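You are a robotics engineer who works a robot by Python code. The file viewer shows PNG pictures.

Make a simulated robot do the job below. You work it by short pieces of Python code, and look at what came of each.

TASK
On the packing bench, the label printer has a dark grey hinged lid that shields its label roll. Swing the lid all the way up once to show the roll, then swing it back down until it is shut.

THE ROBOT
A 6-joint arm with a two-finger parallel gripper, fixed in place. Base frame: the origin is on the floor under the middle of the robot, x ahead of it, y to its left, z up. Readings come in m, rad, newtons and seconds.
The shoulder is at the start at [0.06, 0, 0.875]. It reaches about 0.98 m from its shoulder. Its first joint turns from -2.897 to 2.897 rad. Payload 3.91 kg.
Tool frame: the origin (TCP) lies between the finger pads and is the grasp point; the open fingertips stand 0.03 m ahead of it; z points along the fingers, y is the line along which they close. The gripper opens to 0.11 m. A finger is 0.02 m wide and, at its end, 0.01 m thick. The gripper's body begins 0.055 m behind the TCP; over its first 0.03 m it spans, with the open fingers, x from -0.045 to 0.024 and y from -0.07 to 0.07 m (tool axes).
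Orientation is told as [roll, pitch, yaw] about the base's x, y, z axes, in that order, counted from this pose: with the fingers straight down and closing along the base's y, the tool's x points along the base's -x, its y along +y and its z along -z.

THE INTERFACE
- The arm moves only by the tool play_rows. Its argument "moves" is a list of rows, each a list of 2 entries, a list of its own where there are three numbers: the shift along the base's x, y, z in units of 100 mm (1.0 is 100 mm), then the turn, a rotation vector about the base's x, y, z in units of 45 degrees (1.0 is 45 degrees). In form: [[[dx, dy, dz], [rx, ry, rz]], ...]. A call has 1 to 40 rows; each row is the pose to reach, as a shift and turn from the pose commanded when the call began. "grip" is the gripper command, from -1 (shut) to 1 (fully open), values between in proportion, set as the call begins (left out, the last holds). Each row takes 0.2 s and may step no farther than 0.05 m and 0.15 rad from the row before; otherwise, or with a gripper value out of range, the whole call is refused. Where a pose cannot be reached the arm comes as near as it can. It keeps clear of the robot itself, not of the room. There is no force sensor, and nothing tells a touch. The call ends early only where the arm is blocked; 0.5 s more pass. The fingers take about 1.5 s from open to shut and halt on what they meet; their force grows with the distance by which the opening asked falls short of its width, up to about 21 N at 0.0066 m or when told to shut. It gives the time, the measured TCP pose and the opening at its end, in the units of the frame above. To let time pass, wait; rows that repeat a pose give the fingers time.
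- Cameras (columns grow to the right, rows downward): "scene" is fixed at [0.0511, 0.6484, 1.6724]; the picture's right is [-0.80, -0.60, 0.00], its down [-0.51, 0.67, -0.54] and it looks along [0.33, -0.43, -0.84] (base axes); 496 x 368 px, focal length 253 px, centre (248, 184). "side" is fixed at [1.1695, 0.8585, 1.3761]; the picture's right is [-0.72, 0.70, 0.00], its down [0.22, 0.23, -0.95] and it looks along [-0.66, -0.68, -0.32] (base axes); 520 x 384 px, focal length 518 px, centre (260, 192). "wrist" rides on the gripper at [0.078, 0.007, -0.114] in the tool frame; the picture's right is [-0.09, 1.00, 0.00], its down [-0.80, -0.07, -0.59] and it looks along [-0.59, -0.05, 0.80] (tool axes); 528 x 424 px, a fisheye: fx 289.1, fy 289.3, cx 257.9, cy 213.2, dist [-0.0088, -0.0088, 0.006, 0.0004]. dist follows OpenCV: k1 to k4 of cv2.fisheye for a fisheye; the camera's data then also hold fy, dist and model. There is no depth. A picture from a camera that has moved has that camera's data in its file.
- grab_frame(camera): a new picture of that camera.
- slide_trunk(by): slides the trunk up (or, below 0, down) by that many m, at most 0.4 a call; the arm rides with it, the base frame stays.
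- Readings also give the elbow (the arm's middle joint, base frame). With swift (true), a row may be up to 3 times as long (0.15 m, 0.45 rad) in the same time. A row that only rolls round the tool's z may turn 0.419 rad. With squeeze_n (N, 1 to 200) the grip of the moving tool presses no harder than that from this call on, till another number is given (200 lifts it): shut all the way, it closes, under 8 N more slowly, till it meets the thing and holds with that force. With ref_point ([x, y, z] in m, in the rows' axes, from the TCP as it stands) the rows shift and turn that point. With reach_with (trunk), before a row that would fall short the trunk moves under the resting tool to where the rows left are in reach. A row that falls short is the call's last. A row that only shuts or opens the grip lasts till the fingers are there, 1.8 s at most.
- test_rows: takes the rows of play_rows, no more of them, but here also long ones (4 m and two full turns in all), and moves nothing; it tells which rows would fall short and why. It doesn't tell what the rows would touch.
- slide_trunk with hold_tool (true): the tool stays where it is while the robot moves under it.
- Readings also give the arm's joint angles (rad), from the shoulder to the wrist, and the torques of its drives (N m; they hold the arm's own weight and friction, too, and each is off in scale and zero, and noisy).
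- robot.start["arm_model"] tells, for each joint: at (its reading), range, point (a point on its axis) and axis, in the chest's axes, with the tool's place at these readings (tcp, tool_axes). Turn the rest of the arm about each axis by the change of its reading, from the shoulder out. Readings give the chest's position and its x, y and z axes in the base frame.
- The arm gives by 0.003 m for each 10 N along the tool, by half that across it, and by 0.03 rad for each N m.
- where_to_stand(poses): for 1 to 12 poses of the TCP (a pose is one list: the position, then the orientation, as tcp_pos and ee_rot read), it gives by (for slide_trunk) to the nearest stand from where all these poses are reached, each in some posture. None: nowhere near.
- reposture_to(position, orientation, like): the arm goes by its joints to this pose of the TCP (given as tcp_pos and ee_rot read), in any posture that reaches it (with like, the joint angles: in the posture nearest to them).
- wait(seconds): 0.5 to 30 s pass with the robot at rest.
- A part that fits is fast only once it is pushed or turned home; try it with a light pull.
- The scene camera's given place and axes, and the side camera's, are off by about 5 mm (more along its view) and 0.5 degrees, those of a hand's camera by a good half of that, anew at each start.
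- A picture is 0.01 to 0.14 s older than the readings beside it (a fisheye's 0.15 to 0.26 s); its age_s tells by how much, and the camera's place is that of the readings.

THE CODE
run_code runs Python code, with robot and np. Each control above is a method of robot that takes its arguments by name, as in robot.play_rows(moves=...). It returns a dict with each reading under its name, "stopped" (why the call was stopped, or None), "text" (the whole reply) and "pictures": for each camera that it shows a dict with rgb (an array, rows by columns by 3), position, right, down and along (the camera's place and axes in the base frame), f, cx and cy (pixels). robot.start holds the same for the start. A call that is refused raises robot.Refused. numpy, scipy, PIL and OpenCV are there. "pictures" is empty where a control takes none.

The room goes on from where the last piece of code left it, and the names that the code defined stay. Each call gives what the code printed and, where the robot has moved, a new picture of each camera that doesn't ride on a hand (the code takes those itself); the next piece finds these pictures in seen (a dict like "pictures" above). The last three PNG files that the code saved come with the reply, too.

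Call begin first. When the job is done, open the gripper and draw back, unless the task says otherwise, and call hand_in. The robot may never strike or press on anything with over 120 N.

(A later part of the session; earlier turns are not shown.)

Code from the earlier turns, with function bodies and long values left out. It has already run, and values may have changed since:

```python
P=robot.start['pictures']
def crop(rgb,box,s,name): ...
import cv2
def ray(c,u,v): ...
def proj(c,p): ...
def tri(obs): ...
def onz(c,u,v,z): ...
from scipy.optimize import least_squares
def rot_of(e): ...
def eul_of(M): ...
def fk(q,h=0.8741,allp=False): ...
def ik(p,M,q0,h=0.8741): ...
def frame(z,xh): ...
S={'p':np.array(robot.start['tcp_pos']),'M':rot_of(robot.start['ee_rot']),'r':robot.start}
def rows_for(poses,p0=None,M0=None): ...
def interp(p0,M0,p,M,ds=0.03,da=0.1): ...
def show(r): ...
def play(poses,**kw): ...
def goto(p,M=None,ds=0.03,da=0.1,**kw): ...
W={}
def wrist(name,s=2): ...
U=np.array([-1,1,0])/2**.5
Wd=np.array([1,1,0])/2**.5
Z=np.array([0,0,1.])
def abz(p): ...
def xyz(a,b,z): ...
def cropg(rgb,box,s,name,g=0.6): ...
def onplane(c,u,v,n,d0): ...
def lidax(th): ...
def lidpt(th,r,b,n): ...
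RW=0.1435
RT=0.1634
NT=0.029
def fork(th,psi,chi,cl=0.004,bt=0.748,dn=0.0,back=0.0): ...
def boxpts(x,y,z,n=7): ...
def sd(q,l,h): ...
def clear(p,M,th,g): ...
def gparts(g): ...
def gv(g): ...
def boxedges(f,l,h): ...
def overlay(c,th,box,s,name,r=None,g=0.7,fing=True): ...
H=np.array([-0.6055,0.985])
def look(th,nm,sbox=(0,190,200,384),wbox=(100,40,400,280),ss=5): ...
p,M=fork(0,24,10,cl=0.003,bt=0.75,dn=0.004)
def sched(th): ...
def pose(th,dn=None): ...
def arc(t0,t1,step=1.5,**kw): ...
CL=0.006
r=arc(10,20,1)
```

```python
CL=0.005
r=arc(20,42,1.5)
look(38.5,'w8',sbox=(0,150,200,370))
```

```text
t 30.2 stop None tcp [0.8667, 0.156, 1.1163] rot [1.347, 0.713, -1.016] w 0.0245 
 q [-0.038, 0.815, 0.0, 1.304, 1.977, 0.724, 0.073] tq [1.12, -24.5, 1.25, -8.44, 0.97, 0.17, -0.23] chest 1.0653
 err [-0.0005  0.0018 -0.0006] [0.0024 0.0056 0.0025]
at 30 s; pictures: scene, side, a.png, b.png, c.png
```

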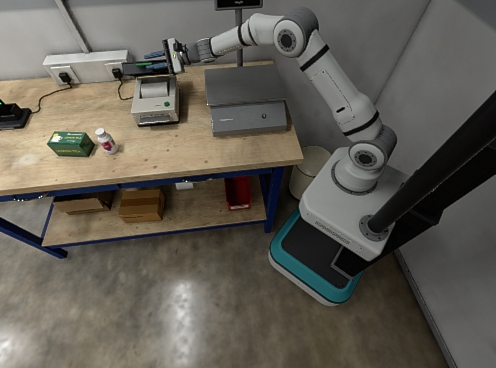

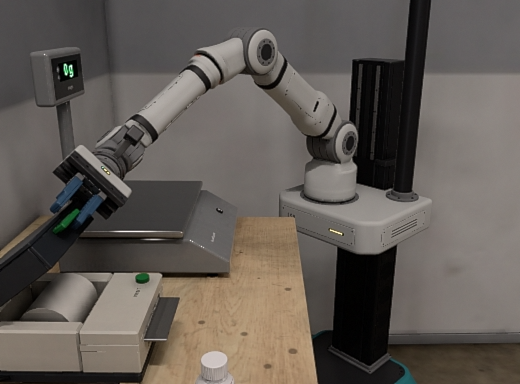

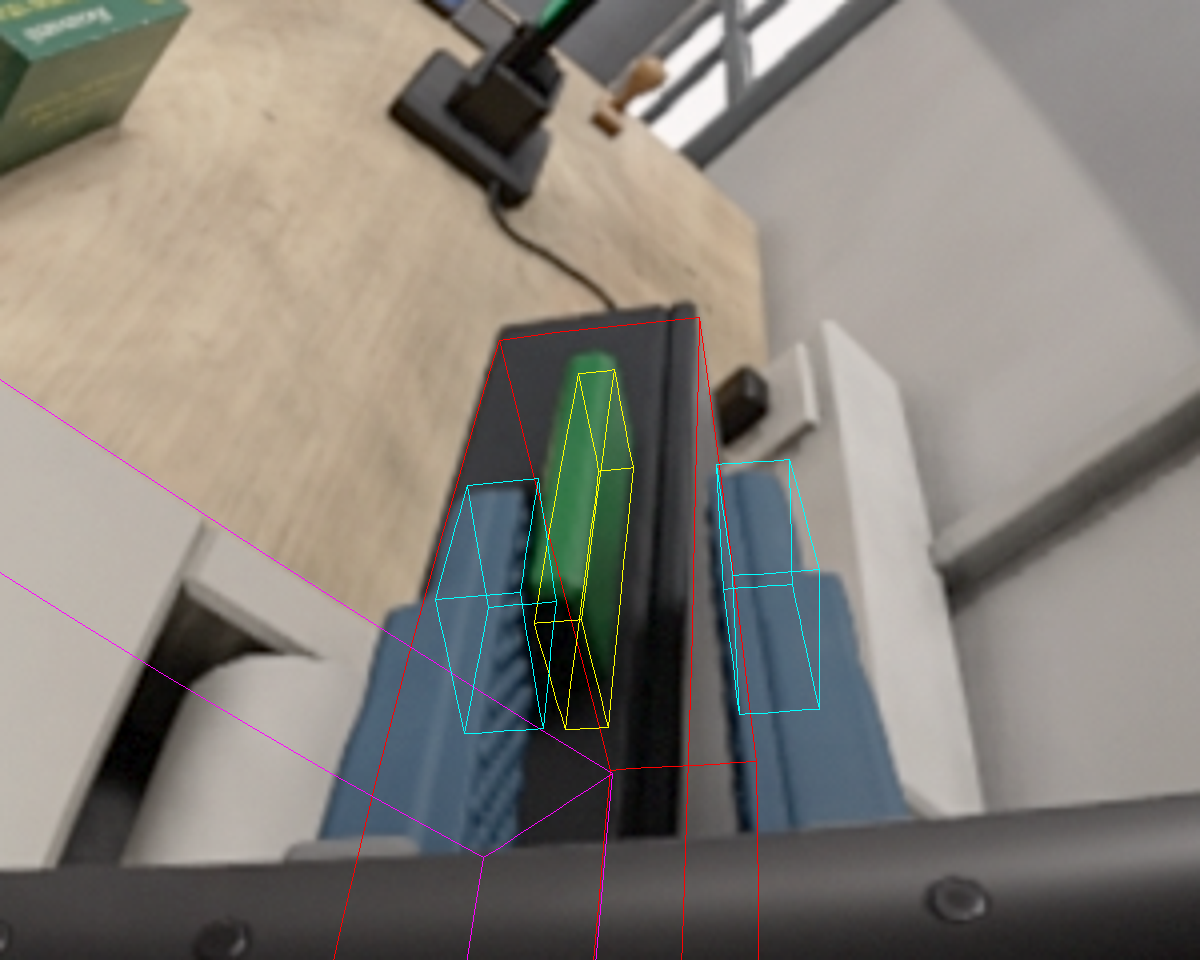

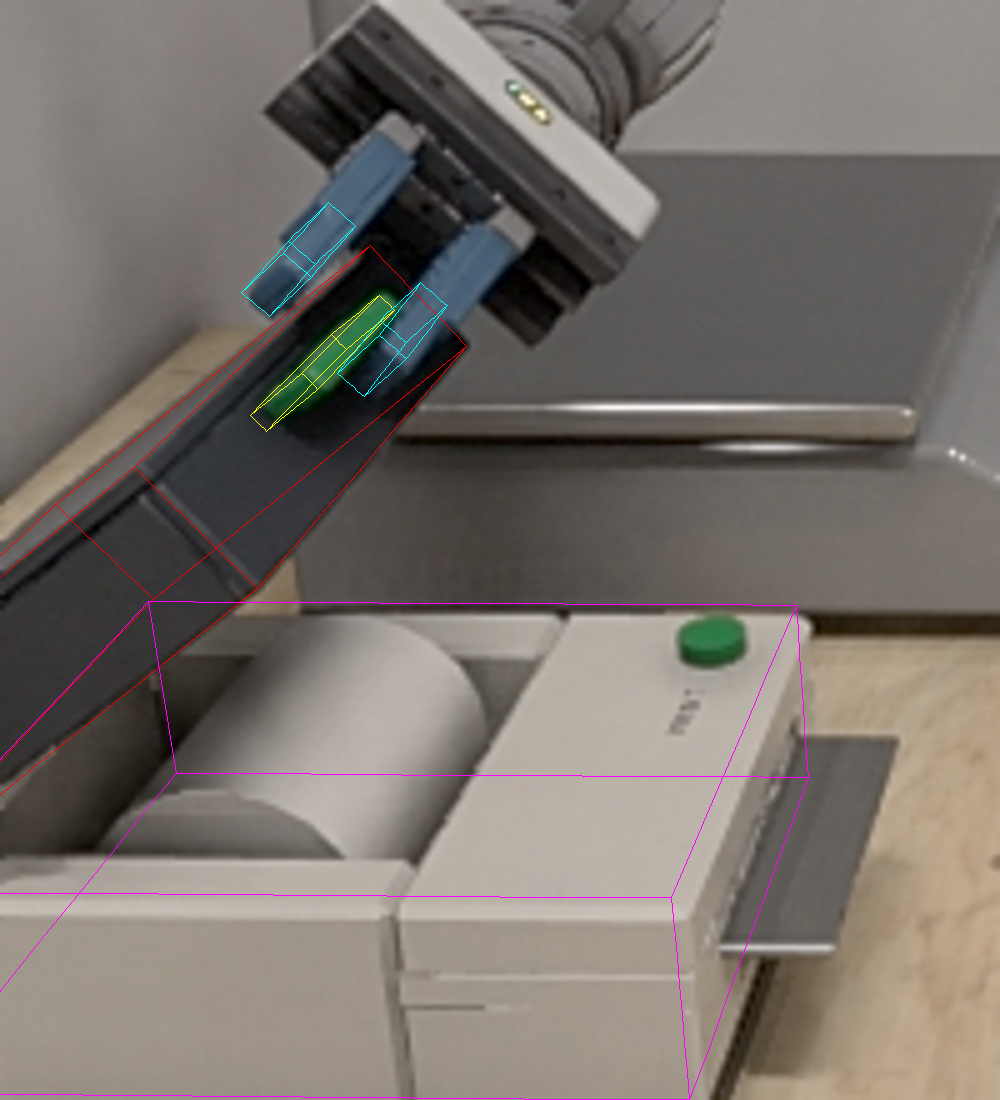

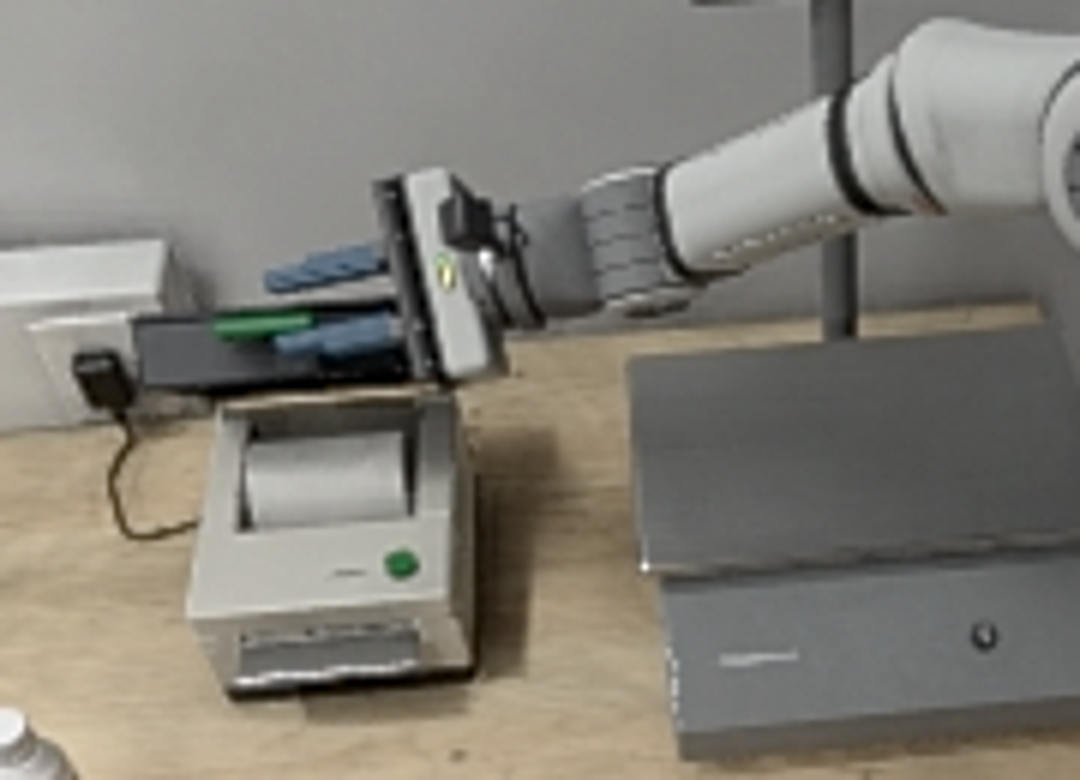

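```python
DH=np.array([-0.002,0.004])
def lidpt(th,r,b,n):
    u_,n_=lidax(th);return (H[0]+DH[0])*U+(H[1]+DH[1])*Z+(r-DH[0])*u_+(n-DH[1])*n_+b*Wd
def clear(p,M,th,g):
    out={};u_,n_=lidax(th);o=lidpt(th,0,0,0)
    for k,v in gparts(g).items():
        w=p+v@M.T;q=np.c_[w@U,w@Wd,w[:,2]];l=np.c_[(w-o)@u_,w@Wd,(w-o)@n_]
        d={'base':sd(q,(-.607,.675,.9),(-.394,.843,.985)),'btn':sd(q,(-.43,.692,.98),(-.406,.716,.994)),'scale':sd(q,(-.63,.22,.9),(-.28,.56,1.004)),'lid':sd(l,(0,.675,0),(RW,.843,.043)),'tab':sd(l,(RW,.729,NT-.003),(RT,.789,NT+.003))}
        out[k]={a:int(round(b*1000)) for a,b in d.items() if b<0.03}
    return out
CL=0.004
r=arc(42,68,1.5)
print(clear(np.array(r['tcp_pos']),rot_of(r['ee_rot']),65,0.024))
look(65,'w9',sbox=(0,60,220,340),ss=4)
```

```text
t 34.3 stop None tcp [0.9098, 0.1107, 1.1504] rot [1.404, 1.19, -1.158] w 0.0244 
 q [-0.002, 0.866, 0.0, 1.171, 2.114, 0.677, 0.499] tq [0.38, -25.44, 1.37, -8.31, 0.83, 0.29, -0.34] chest 1.0653
 err [-0.0014  0.0005  0.0015] [ 0.0033 -0.0014  0.0053]
{'f+': {'lid': 7, 'tab': 14}, 'f-': {'lid': 5, 'tab': -1}, 'body': {'lid': 7}, 'cam': {}}
at 34 s; pictures: scene, side, a.png, b.png, c.png
```

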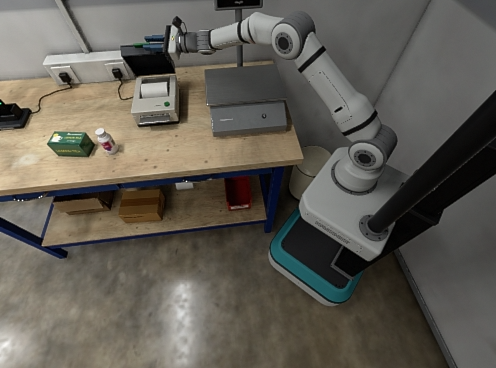

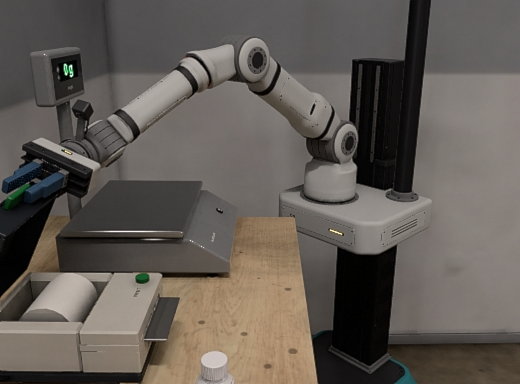

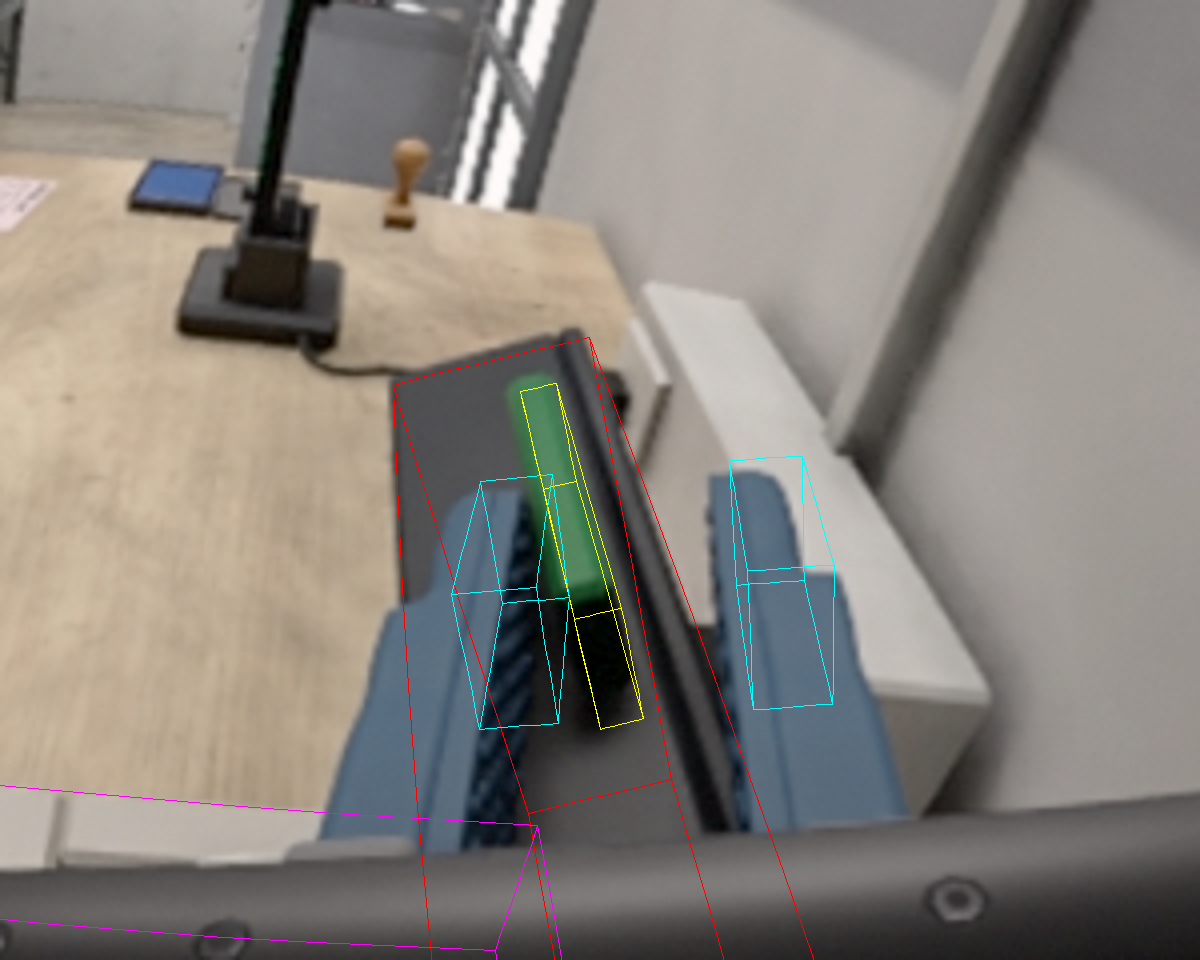

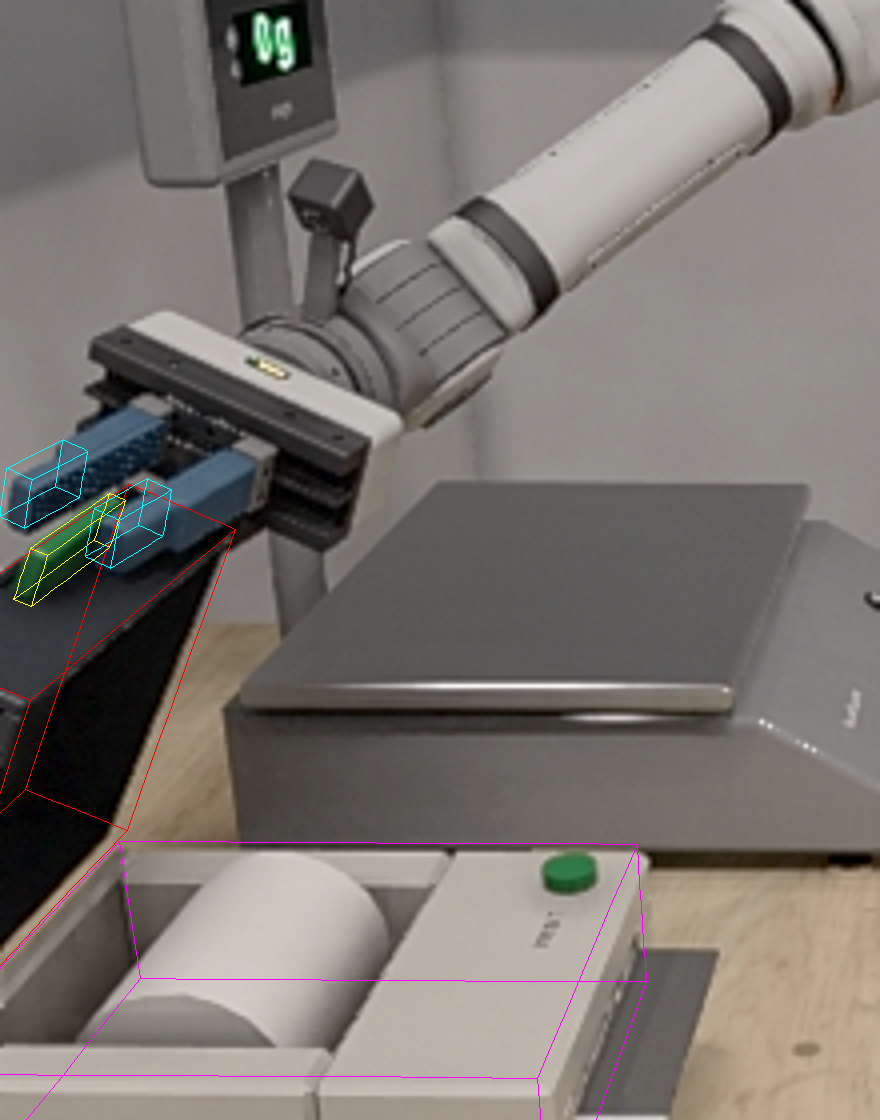

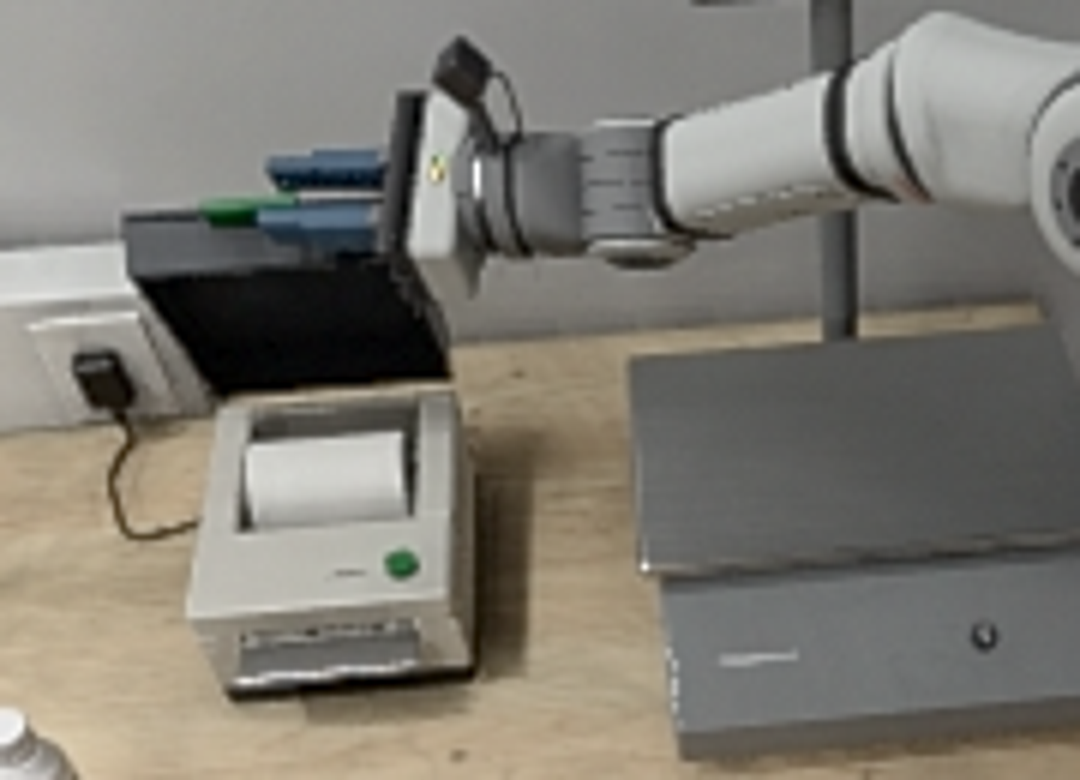

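```python
F={'FLb':(RW,.8425,0),'FLt':(RW,.8425,.043),'tab':(RT,.789,NT),'BRt':(0,.675,.043),'FRb':(RW,.675,0),'FRt':(RW,.675,.043),'BRb':(0,.675,0)}
wp=lambda x,y:(100+x/4-.5,40+y/4-.5)
OBS=[]
for k,v in {'w4':[(714,284),(890,312),(752,328)],'w5':[(683,318),(880,347),(720,378)],'w6':[(638,309),(829,320),(683,356)],'w7':[(597,326),(786,324),(660,370)],'w8':[(502,327),(696,302),(594,352)],'w9':[(390,381),(582,327),(527,377)]}.items():
    for f,px in zip(['FLb','FLt','tab'],v): OBS.append((k,'',f,wp(*px)))
for k,(y0,s,d) in {'w5':(190,5,{'BRt':(125,288),'FRt':(582,291),'FLt':(410,568),'FLb':(420,700)}),'w7':(200,7,{'BRt':(122,338),'FLt':(452,525),'FLb':(527,712)}),'w8':(150,5,{'FLb':(262,588),'FRb':(467,350),'FLt':(142,468)}),'w9':(60,4,{'FRb':(232,535),'FLb':(30,705),'BRb':(112,832)})}.items():
    for f,px in d.items(): OBS.append((k,'s',f,(px[0]/s-.5,y0+px[1]/s-.5)))
def fit(th0):
    global DH
    ks=list(th0);fs=list(F)
    def res(x):
        global DH
        DH=x[:2];th=dict(zip(ks,x[2:2+len(ks)]));th['w4']=th['w5']=0
        bs=x[2+len(ks):].reshape(-1,2);out=[]
        for k,c,f,px in OBS:
            b=bs[(len(fs)+1)*(c=='s')]+bs[(len(fs)+1)*(c=='s')+1+fs.index(f)]
            out+=list(proj(W[k+c],lidpt(th[k],*F[f]))+b-px)
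        wts=np.tile([0.1]+[0.6]*len(fs),2)[:,None]
        return np.r_[out,(bs*wts).ravel()]
    s=least_squares(res,np.r_[-0.005,0.002,list(th0.values()),np.zeros(4*(len(fs)+1))],x_scale='jac')
    res(s.x);C=np.linalg.inv(s.jac.T@s.jac)
    print('DH',DH,np.sqrt(np.diag(C))[:2],dict(zip(ks,np.round(s.x[2:2+len(ks)],1))),'rms',np.sqrt(np.mean(s.fun[:2*len(OBS)]**2)))
    return s
TH={'w6':8,'w7':17,'w8':38,'w9':65}
s=fit(TH);print(np.round(s.fun[:2*len(OBS)].reshape(-1,2),1).tolist())
```

```text
DH [-0.0067  0.0021] [0.0017 0.0013] {'w6': np.float64(7.2), 'w7': np.float64(16.1), 'w8': np.float64(37.4), 'w9': np.float64(62.8)} rms 0.45739993418985375
[[0.1, -0.6], [-0.4, -0.7], [-0.3, -0.3], [0.3, -0.7], [-0.7, -0.4], [0.3, -0.2], [-0.5, 1.0], [0.0, 1.0], [-0.2, 1.2], [-0.2, -0.0], [1.0, -0.0], [-0.4, -0.4], [-0.2, 0.1], [0.3, -0.2], [0.3, -0.1], [0.2, 0.1], [-0.1, 0.1], [0.2, -0.1], [0.1, 0.4], [-0.3, 0.0], [-0.9, -0.8], [-0.7, -0.1], [0.4, -0.5], [-0.5, 0.0], [0.4, 0.5], [-0.2, -0.1], [-0.1, -0.1], [0.9, 0.6], [0.3, 0.2], [0.4, -0.1], [0.1, -0.0]]
at 34 s; pictures: none, as the robot has not moved
```

```python
CL=0.0045
print(robot.test_rows(moves=rows_for([pose(t) for t in range(70,122,3)]))['text'])
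r=arc(67,86,1.2)
print(clear(np.array(r['tcp_pos']),rot_of(r['ee_rot']),83.5,0.024))
look(83.5,'w10',sbox=(0,40,220,340),ss=4)
```

```text
would fall short: row 18 (row 18: joint 6 at its end (1 is at the shoulder); short by 0.005 m and 0.035 rad; the last pose is in reach with the trunk moved by 0.05 m; with reach_with the robot looks for a place from which the rows are in reach)
t 37.8 stop None tcp [0.9474, 0.0742, 1.1568] rot [0.626, 1.462, -2.098] w 0.0244 
 q [0.01, 0.932, 0.0, 1.011, 2.119, 0.497, 0.862] tq [0.31, -26.92, 1.25, -7.98, 0.77, 0.17, -0.28] chest 1.0653
 err [-0.0032  0.002   0.0007] [0.0007 0.0021 0.0022]
{'f+': {'lid': 5, 'tab': 9}, 'f-': {'lid': 5, 'tab': 0}, 'body': {'lid': 5}, 'cam': {}}
at 38 s; pictures: scene, side, a.png, b.png, c.png
```

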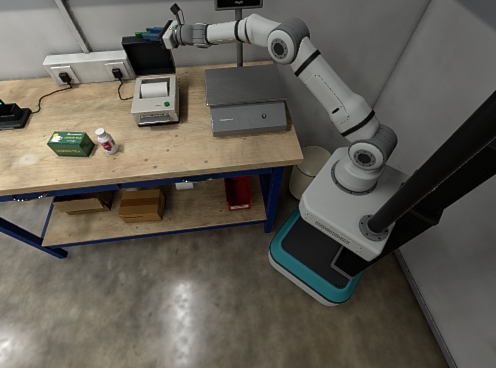

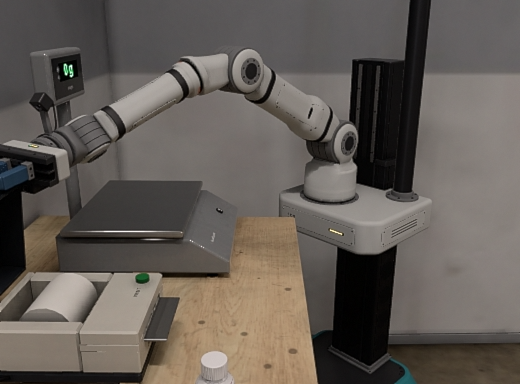

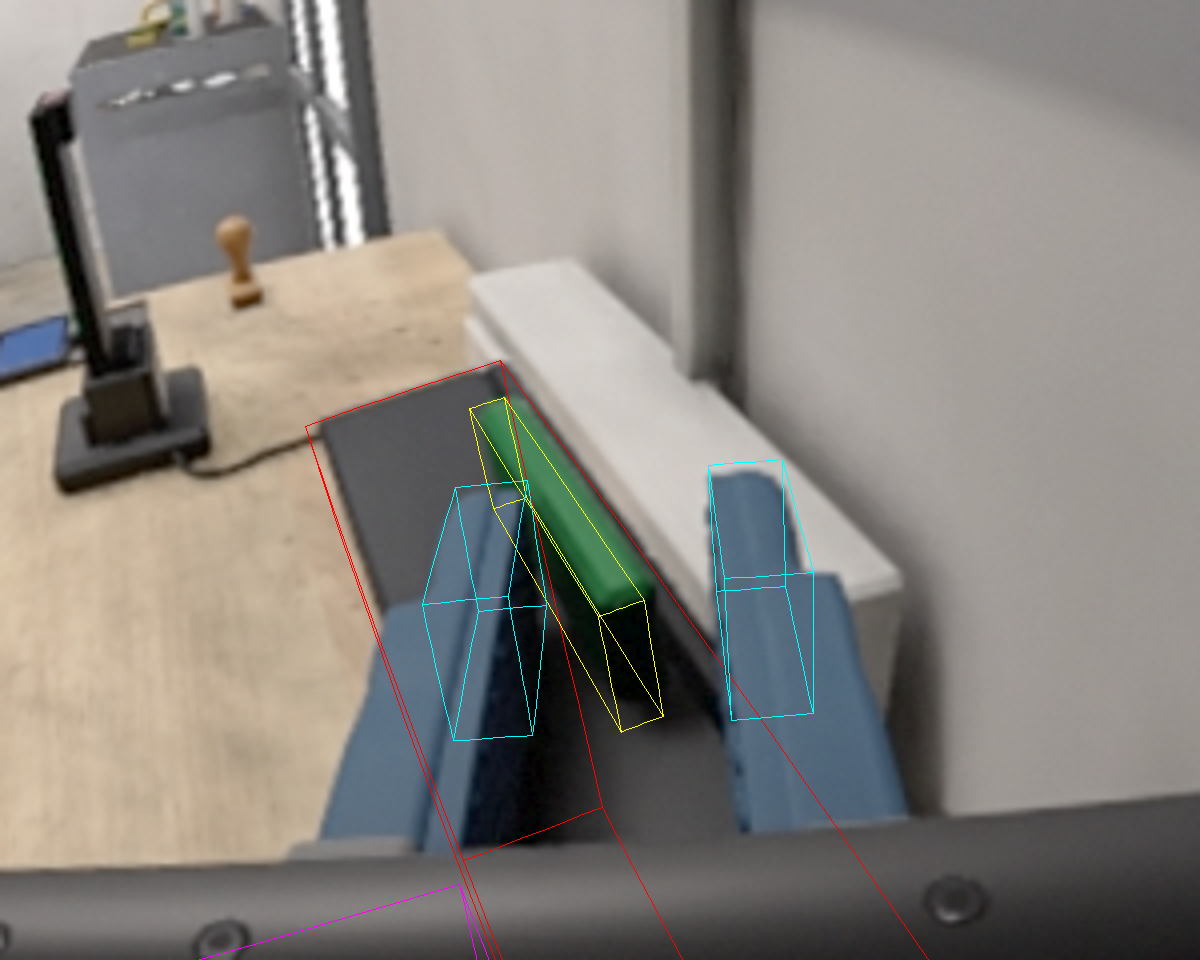

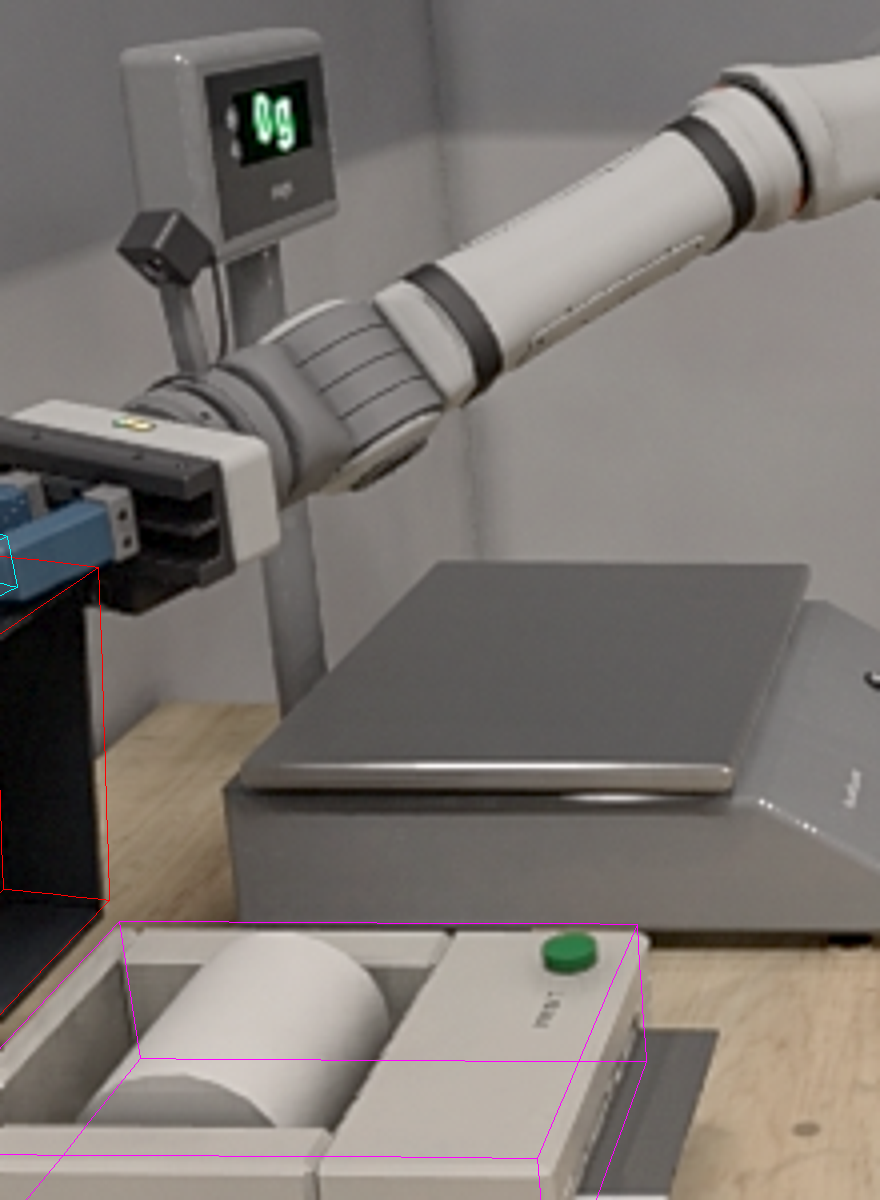

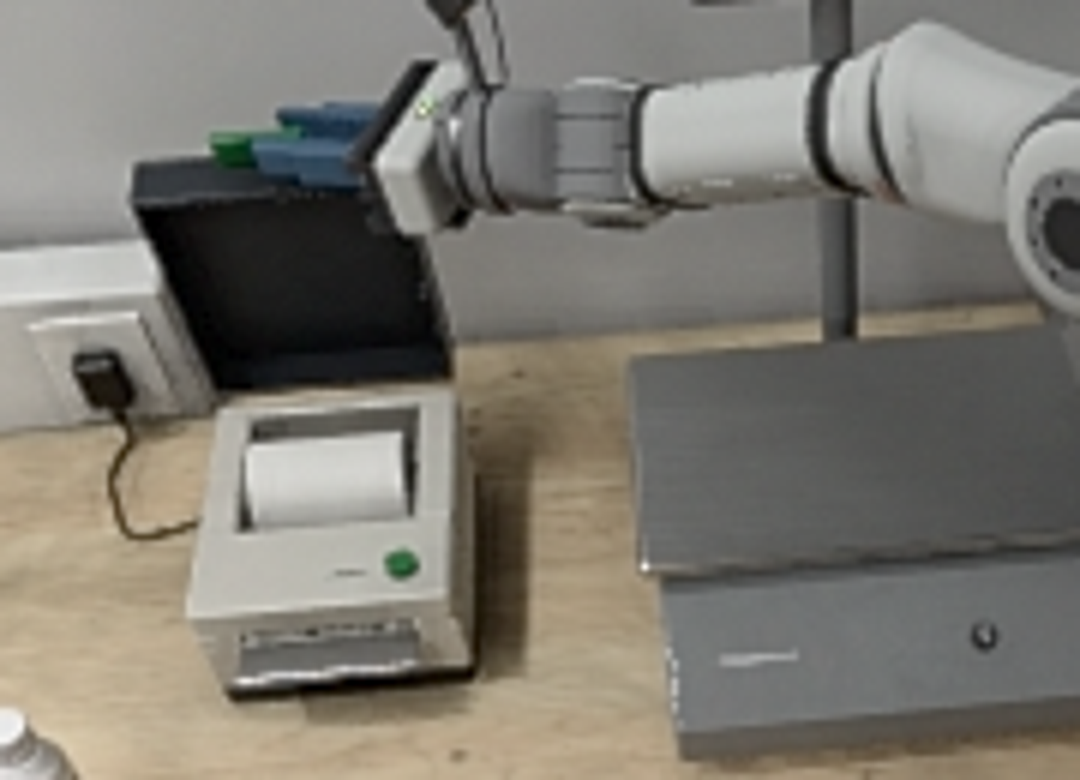

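```python
def gray(c): return cv2.cvtColor(c['rgb'],cv2.COLOR_RGB2GRAY).astype(np.float32)
REF=gray(P['side'])
def bodyshift(c):
    x0,y0,x1,y1=85,295,185,382
    t=REF[y0:y1,x0:x1];g=gray(c)[y0:y1,x0:x1];Wm=np.eye(2,3,dtype=np.float32)
    _,Wm=cv2.findTransformECC(t,g,Wm,cv2.MOTION_TRANSLATION,(3,60,1e-5),None,3)
    return Wm[:,2]
def quiet(poses,**kw):
    r=robot.play_rows(moves=rows_for(poses),**kw);S['r']=r;S['p'],S['M']=poses[-1];return r
def step(t0,t1,**kw):
    r=quiet([pose(t) for t in np.linspace(t0,t1,4)[1:]],**kw)
    c=robot.grab_frame(camera='side')['pictures']['side'];sh=bodyshift(c)
    e=np.array(r['tcp_pos'])-S['p'];u_,n_=lidax(t1)
    print(round(t1,1),r['stopped'],'w',r['grip_width'],'err u,n',round(e@u_*1000,1),round(e@n_*1000,1),'body',np.round(sh,2),'tq',r['joint torques'],'q',r['joint angles'][3:])
    return r,sh
print(bodyshift(W['w10s']))
th=86
while th<98:
    r,sh=step(th,th+1.5);th+=1.5
    if r['stopped'] or r['grip_width']>0.0252 or np.abs(sh).max()>0.35: break
look(th-1.5,'w11',sbox=(0,40,220,340),ss=4)
```

```text
[-0.5282 -0.2042]
87.5 None w 0.0245 err u,n 1.4 -2.5 body [-0.53 -0.19] tq [0.77, -27.13, 0.92, -8.01, 0.87, 0.33, -0.32] q [0.997, 2.107, 0.478, 0.901]
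at 39 s; pictures: scene, side, a.png, b.png, c.png
```

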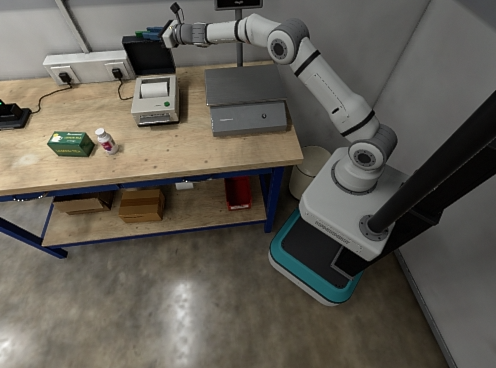

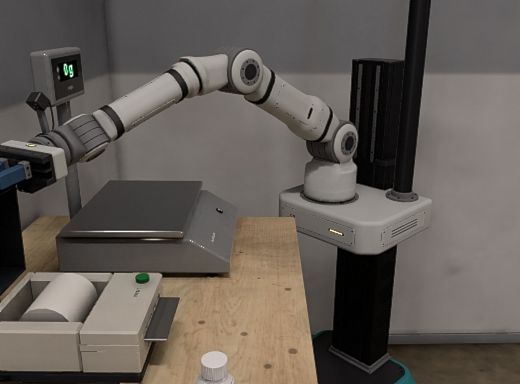

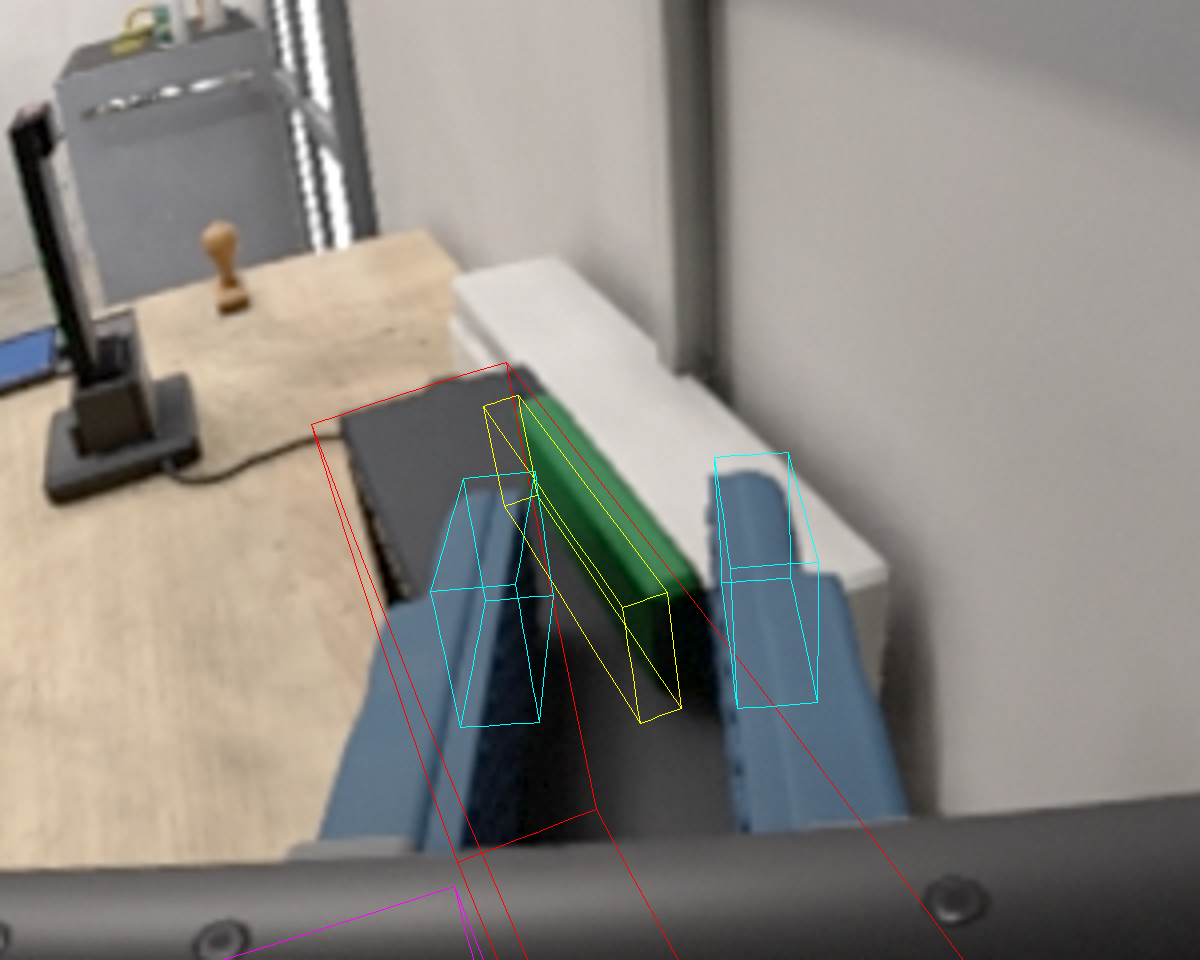

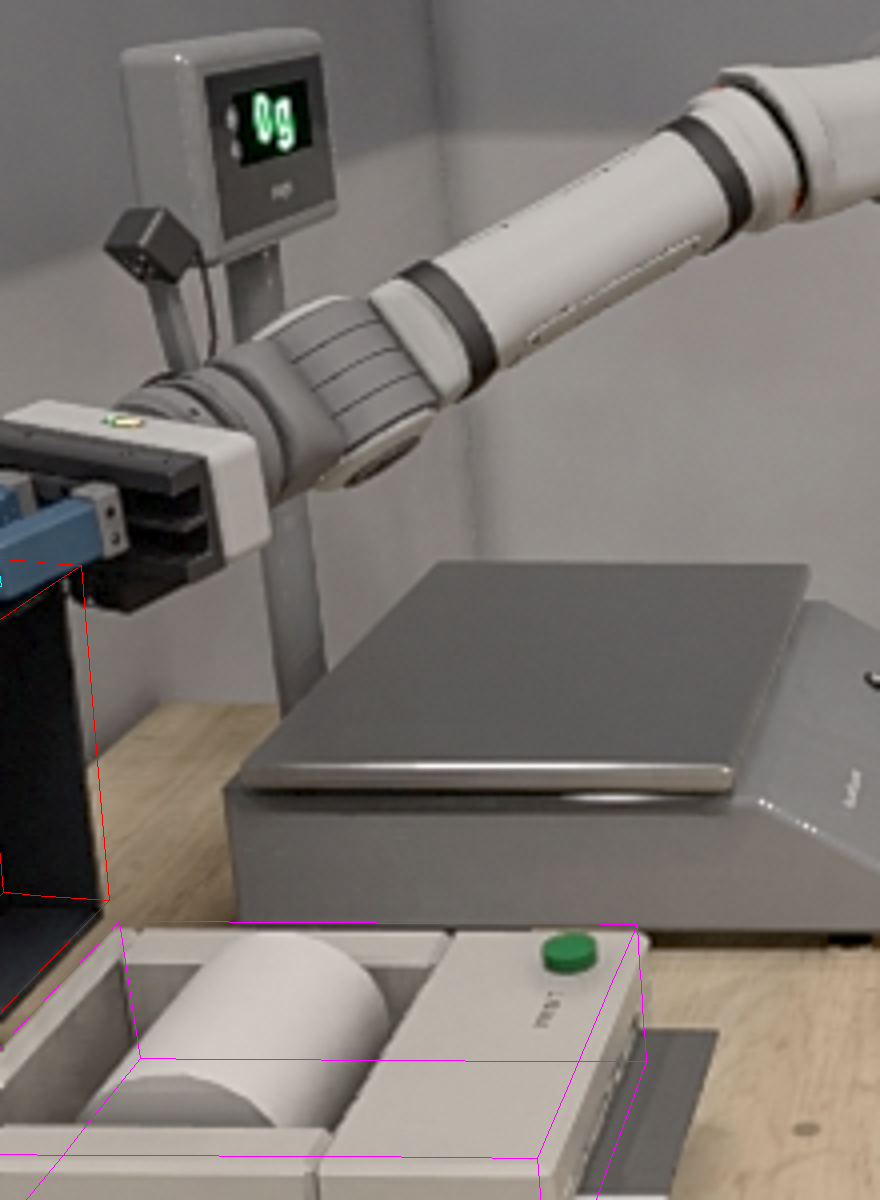

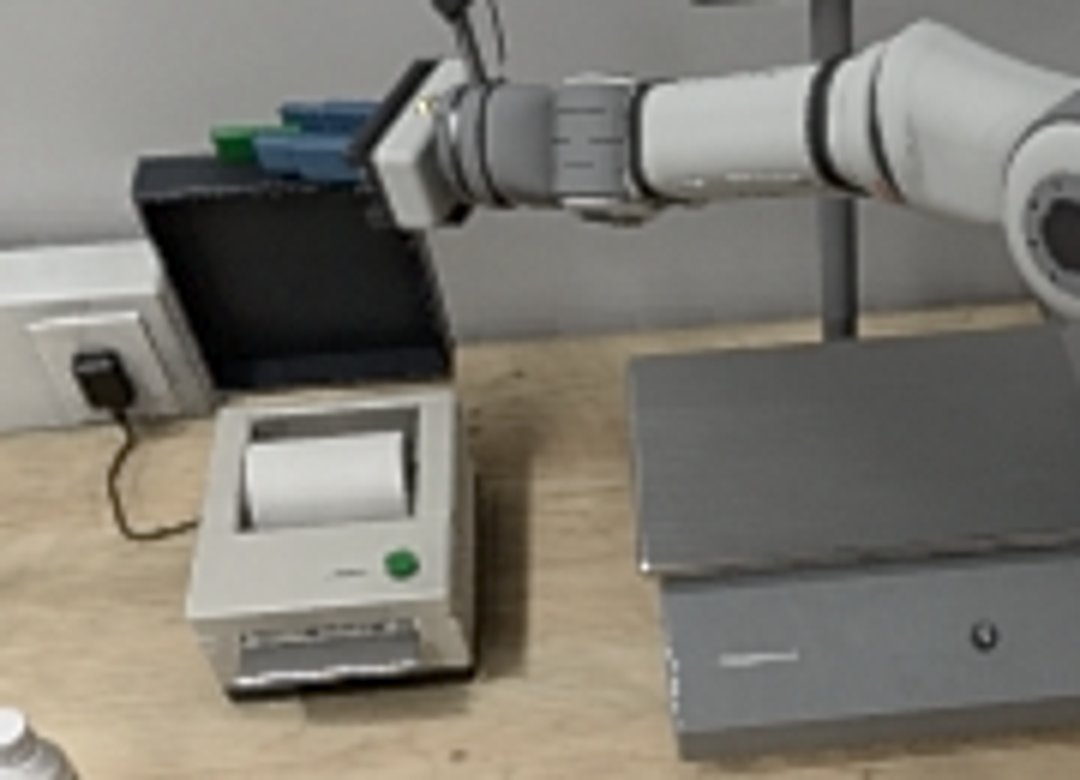

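```python
print([ (k,np.round(bodyshift(W[k+'s']),2)) for k in ['w4','w5','w6','w7','w8','w9','w10']])
REF0=REF;REF=gray(W['w11s'])
while th<98:
    r,sh=step(th,th+1.5);th+=1.5
    if r['stopped'] or r['grip_width']>0.0252 or np.abs(sh).max()>0.35: break
look(th,'w12',sbox=(0,40,220,340),ss=4)
```

```text
[('w4', array([0.02, 0.01], dtype=float32)), ('w5', array([0.02, 0.  ], dtype=float32)), ('w6', array([-0.39, -0.31], dtype=float32)), ('w7', array([-0.58, -0.28], dtype=float32)), ('w8', array([-0.51, -0.2 ], dtype=float32)), ('w9', array([-0.5 , -0.21], dtype=float32)), ('w10', array([-0.53, -0.2 ], dtype=float32))]
89.0 None w 0.0245 err u,n -0.3 -2.0 body [-0.    0.01] tq [0.63, -26.92, 1.77, -8.24, 0.75, 0.3, -0.31] q [0.977, 2.086, 0.464, 0.949]
90.5 None w 0.0248 err u,n -0.8 -2.2 body [-0.01 -0.  ] tq [0.22, -27.23, 1.17, -8.34, 0.67, 0.4, -0.3] q [0.958, 2.072, 0.445, 0.99]
92.0 None w 0.0244 err u,n 0.5 -2.0 body [-0.01 -0.  ] tq [0.1, -27.19, 1.16, -8.22, 0.69, 0.32, -0.3] q [0.942, 2.058, 0.426, 1.031]
93.5 None w 0.0246 err u,n -1.0 -2.9 body [-0.01 -0.01] tq [0.05, -28.04, 1.3, -8.7, 0.7, 0.38, -0.27] q [0.939, 2.053, 0.41, 1.063]
95.0 None w 0.0246 err u,n -0.3 -1.3 body [-0.01 -0.01] tq [-0.22, -27.42, 1.29, -8.88, 0.64, 0.3, -0.26] q [0.909, 2.014, 0.391, 1.129]
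96.5 None w 0.0244 err u,n 0.0 -2.6 body [-0.01 -0.01] tq [0.38, -27.41, 1.76, -8.57, 0.61, 0.29, -0.23] q [0.897, 1.995, 0.37, 1.175]
98.0 None w 0.0244 err u,n -0.3 -3.8 body [-0.01 -0.01] tq [0.03, -27.68, 1.16, -8.4, 0.71, 0.37, -0.34] q [0.878, 1.951, 0.353, 1.237]
at 47 s; pictures: scene, side, a.png, b.png, c.png
```

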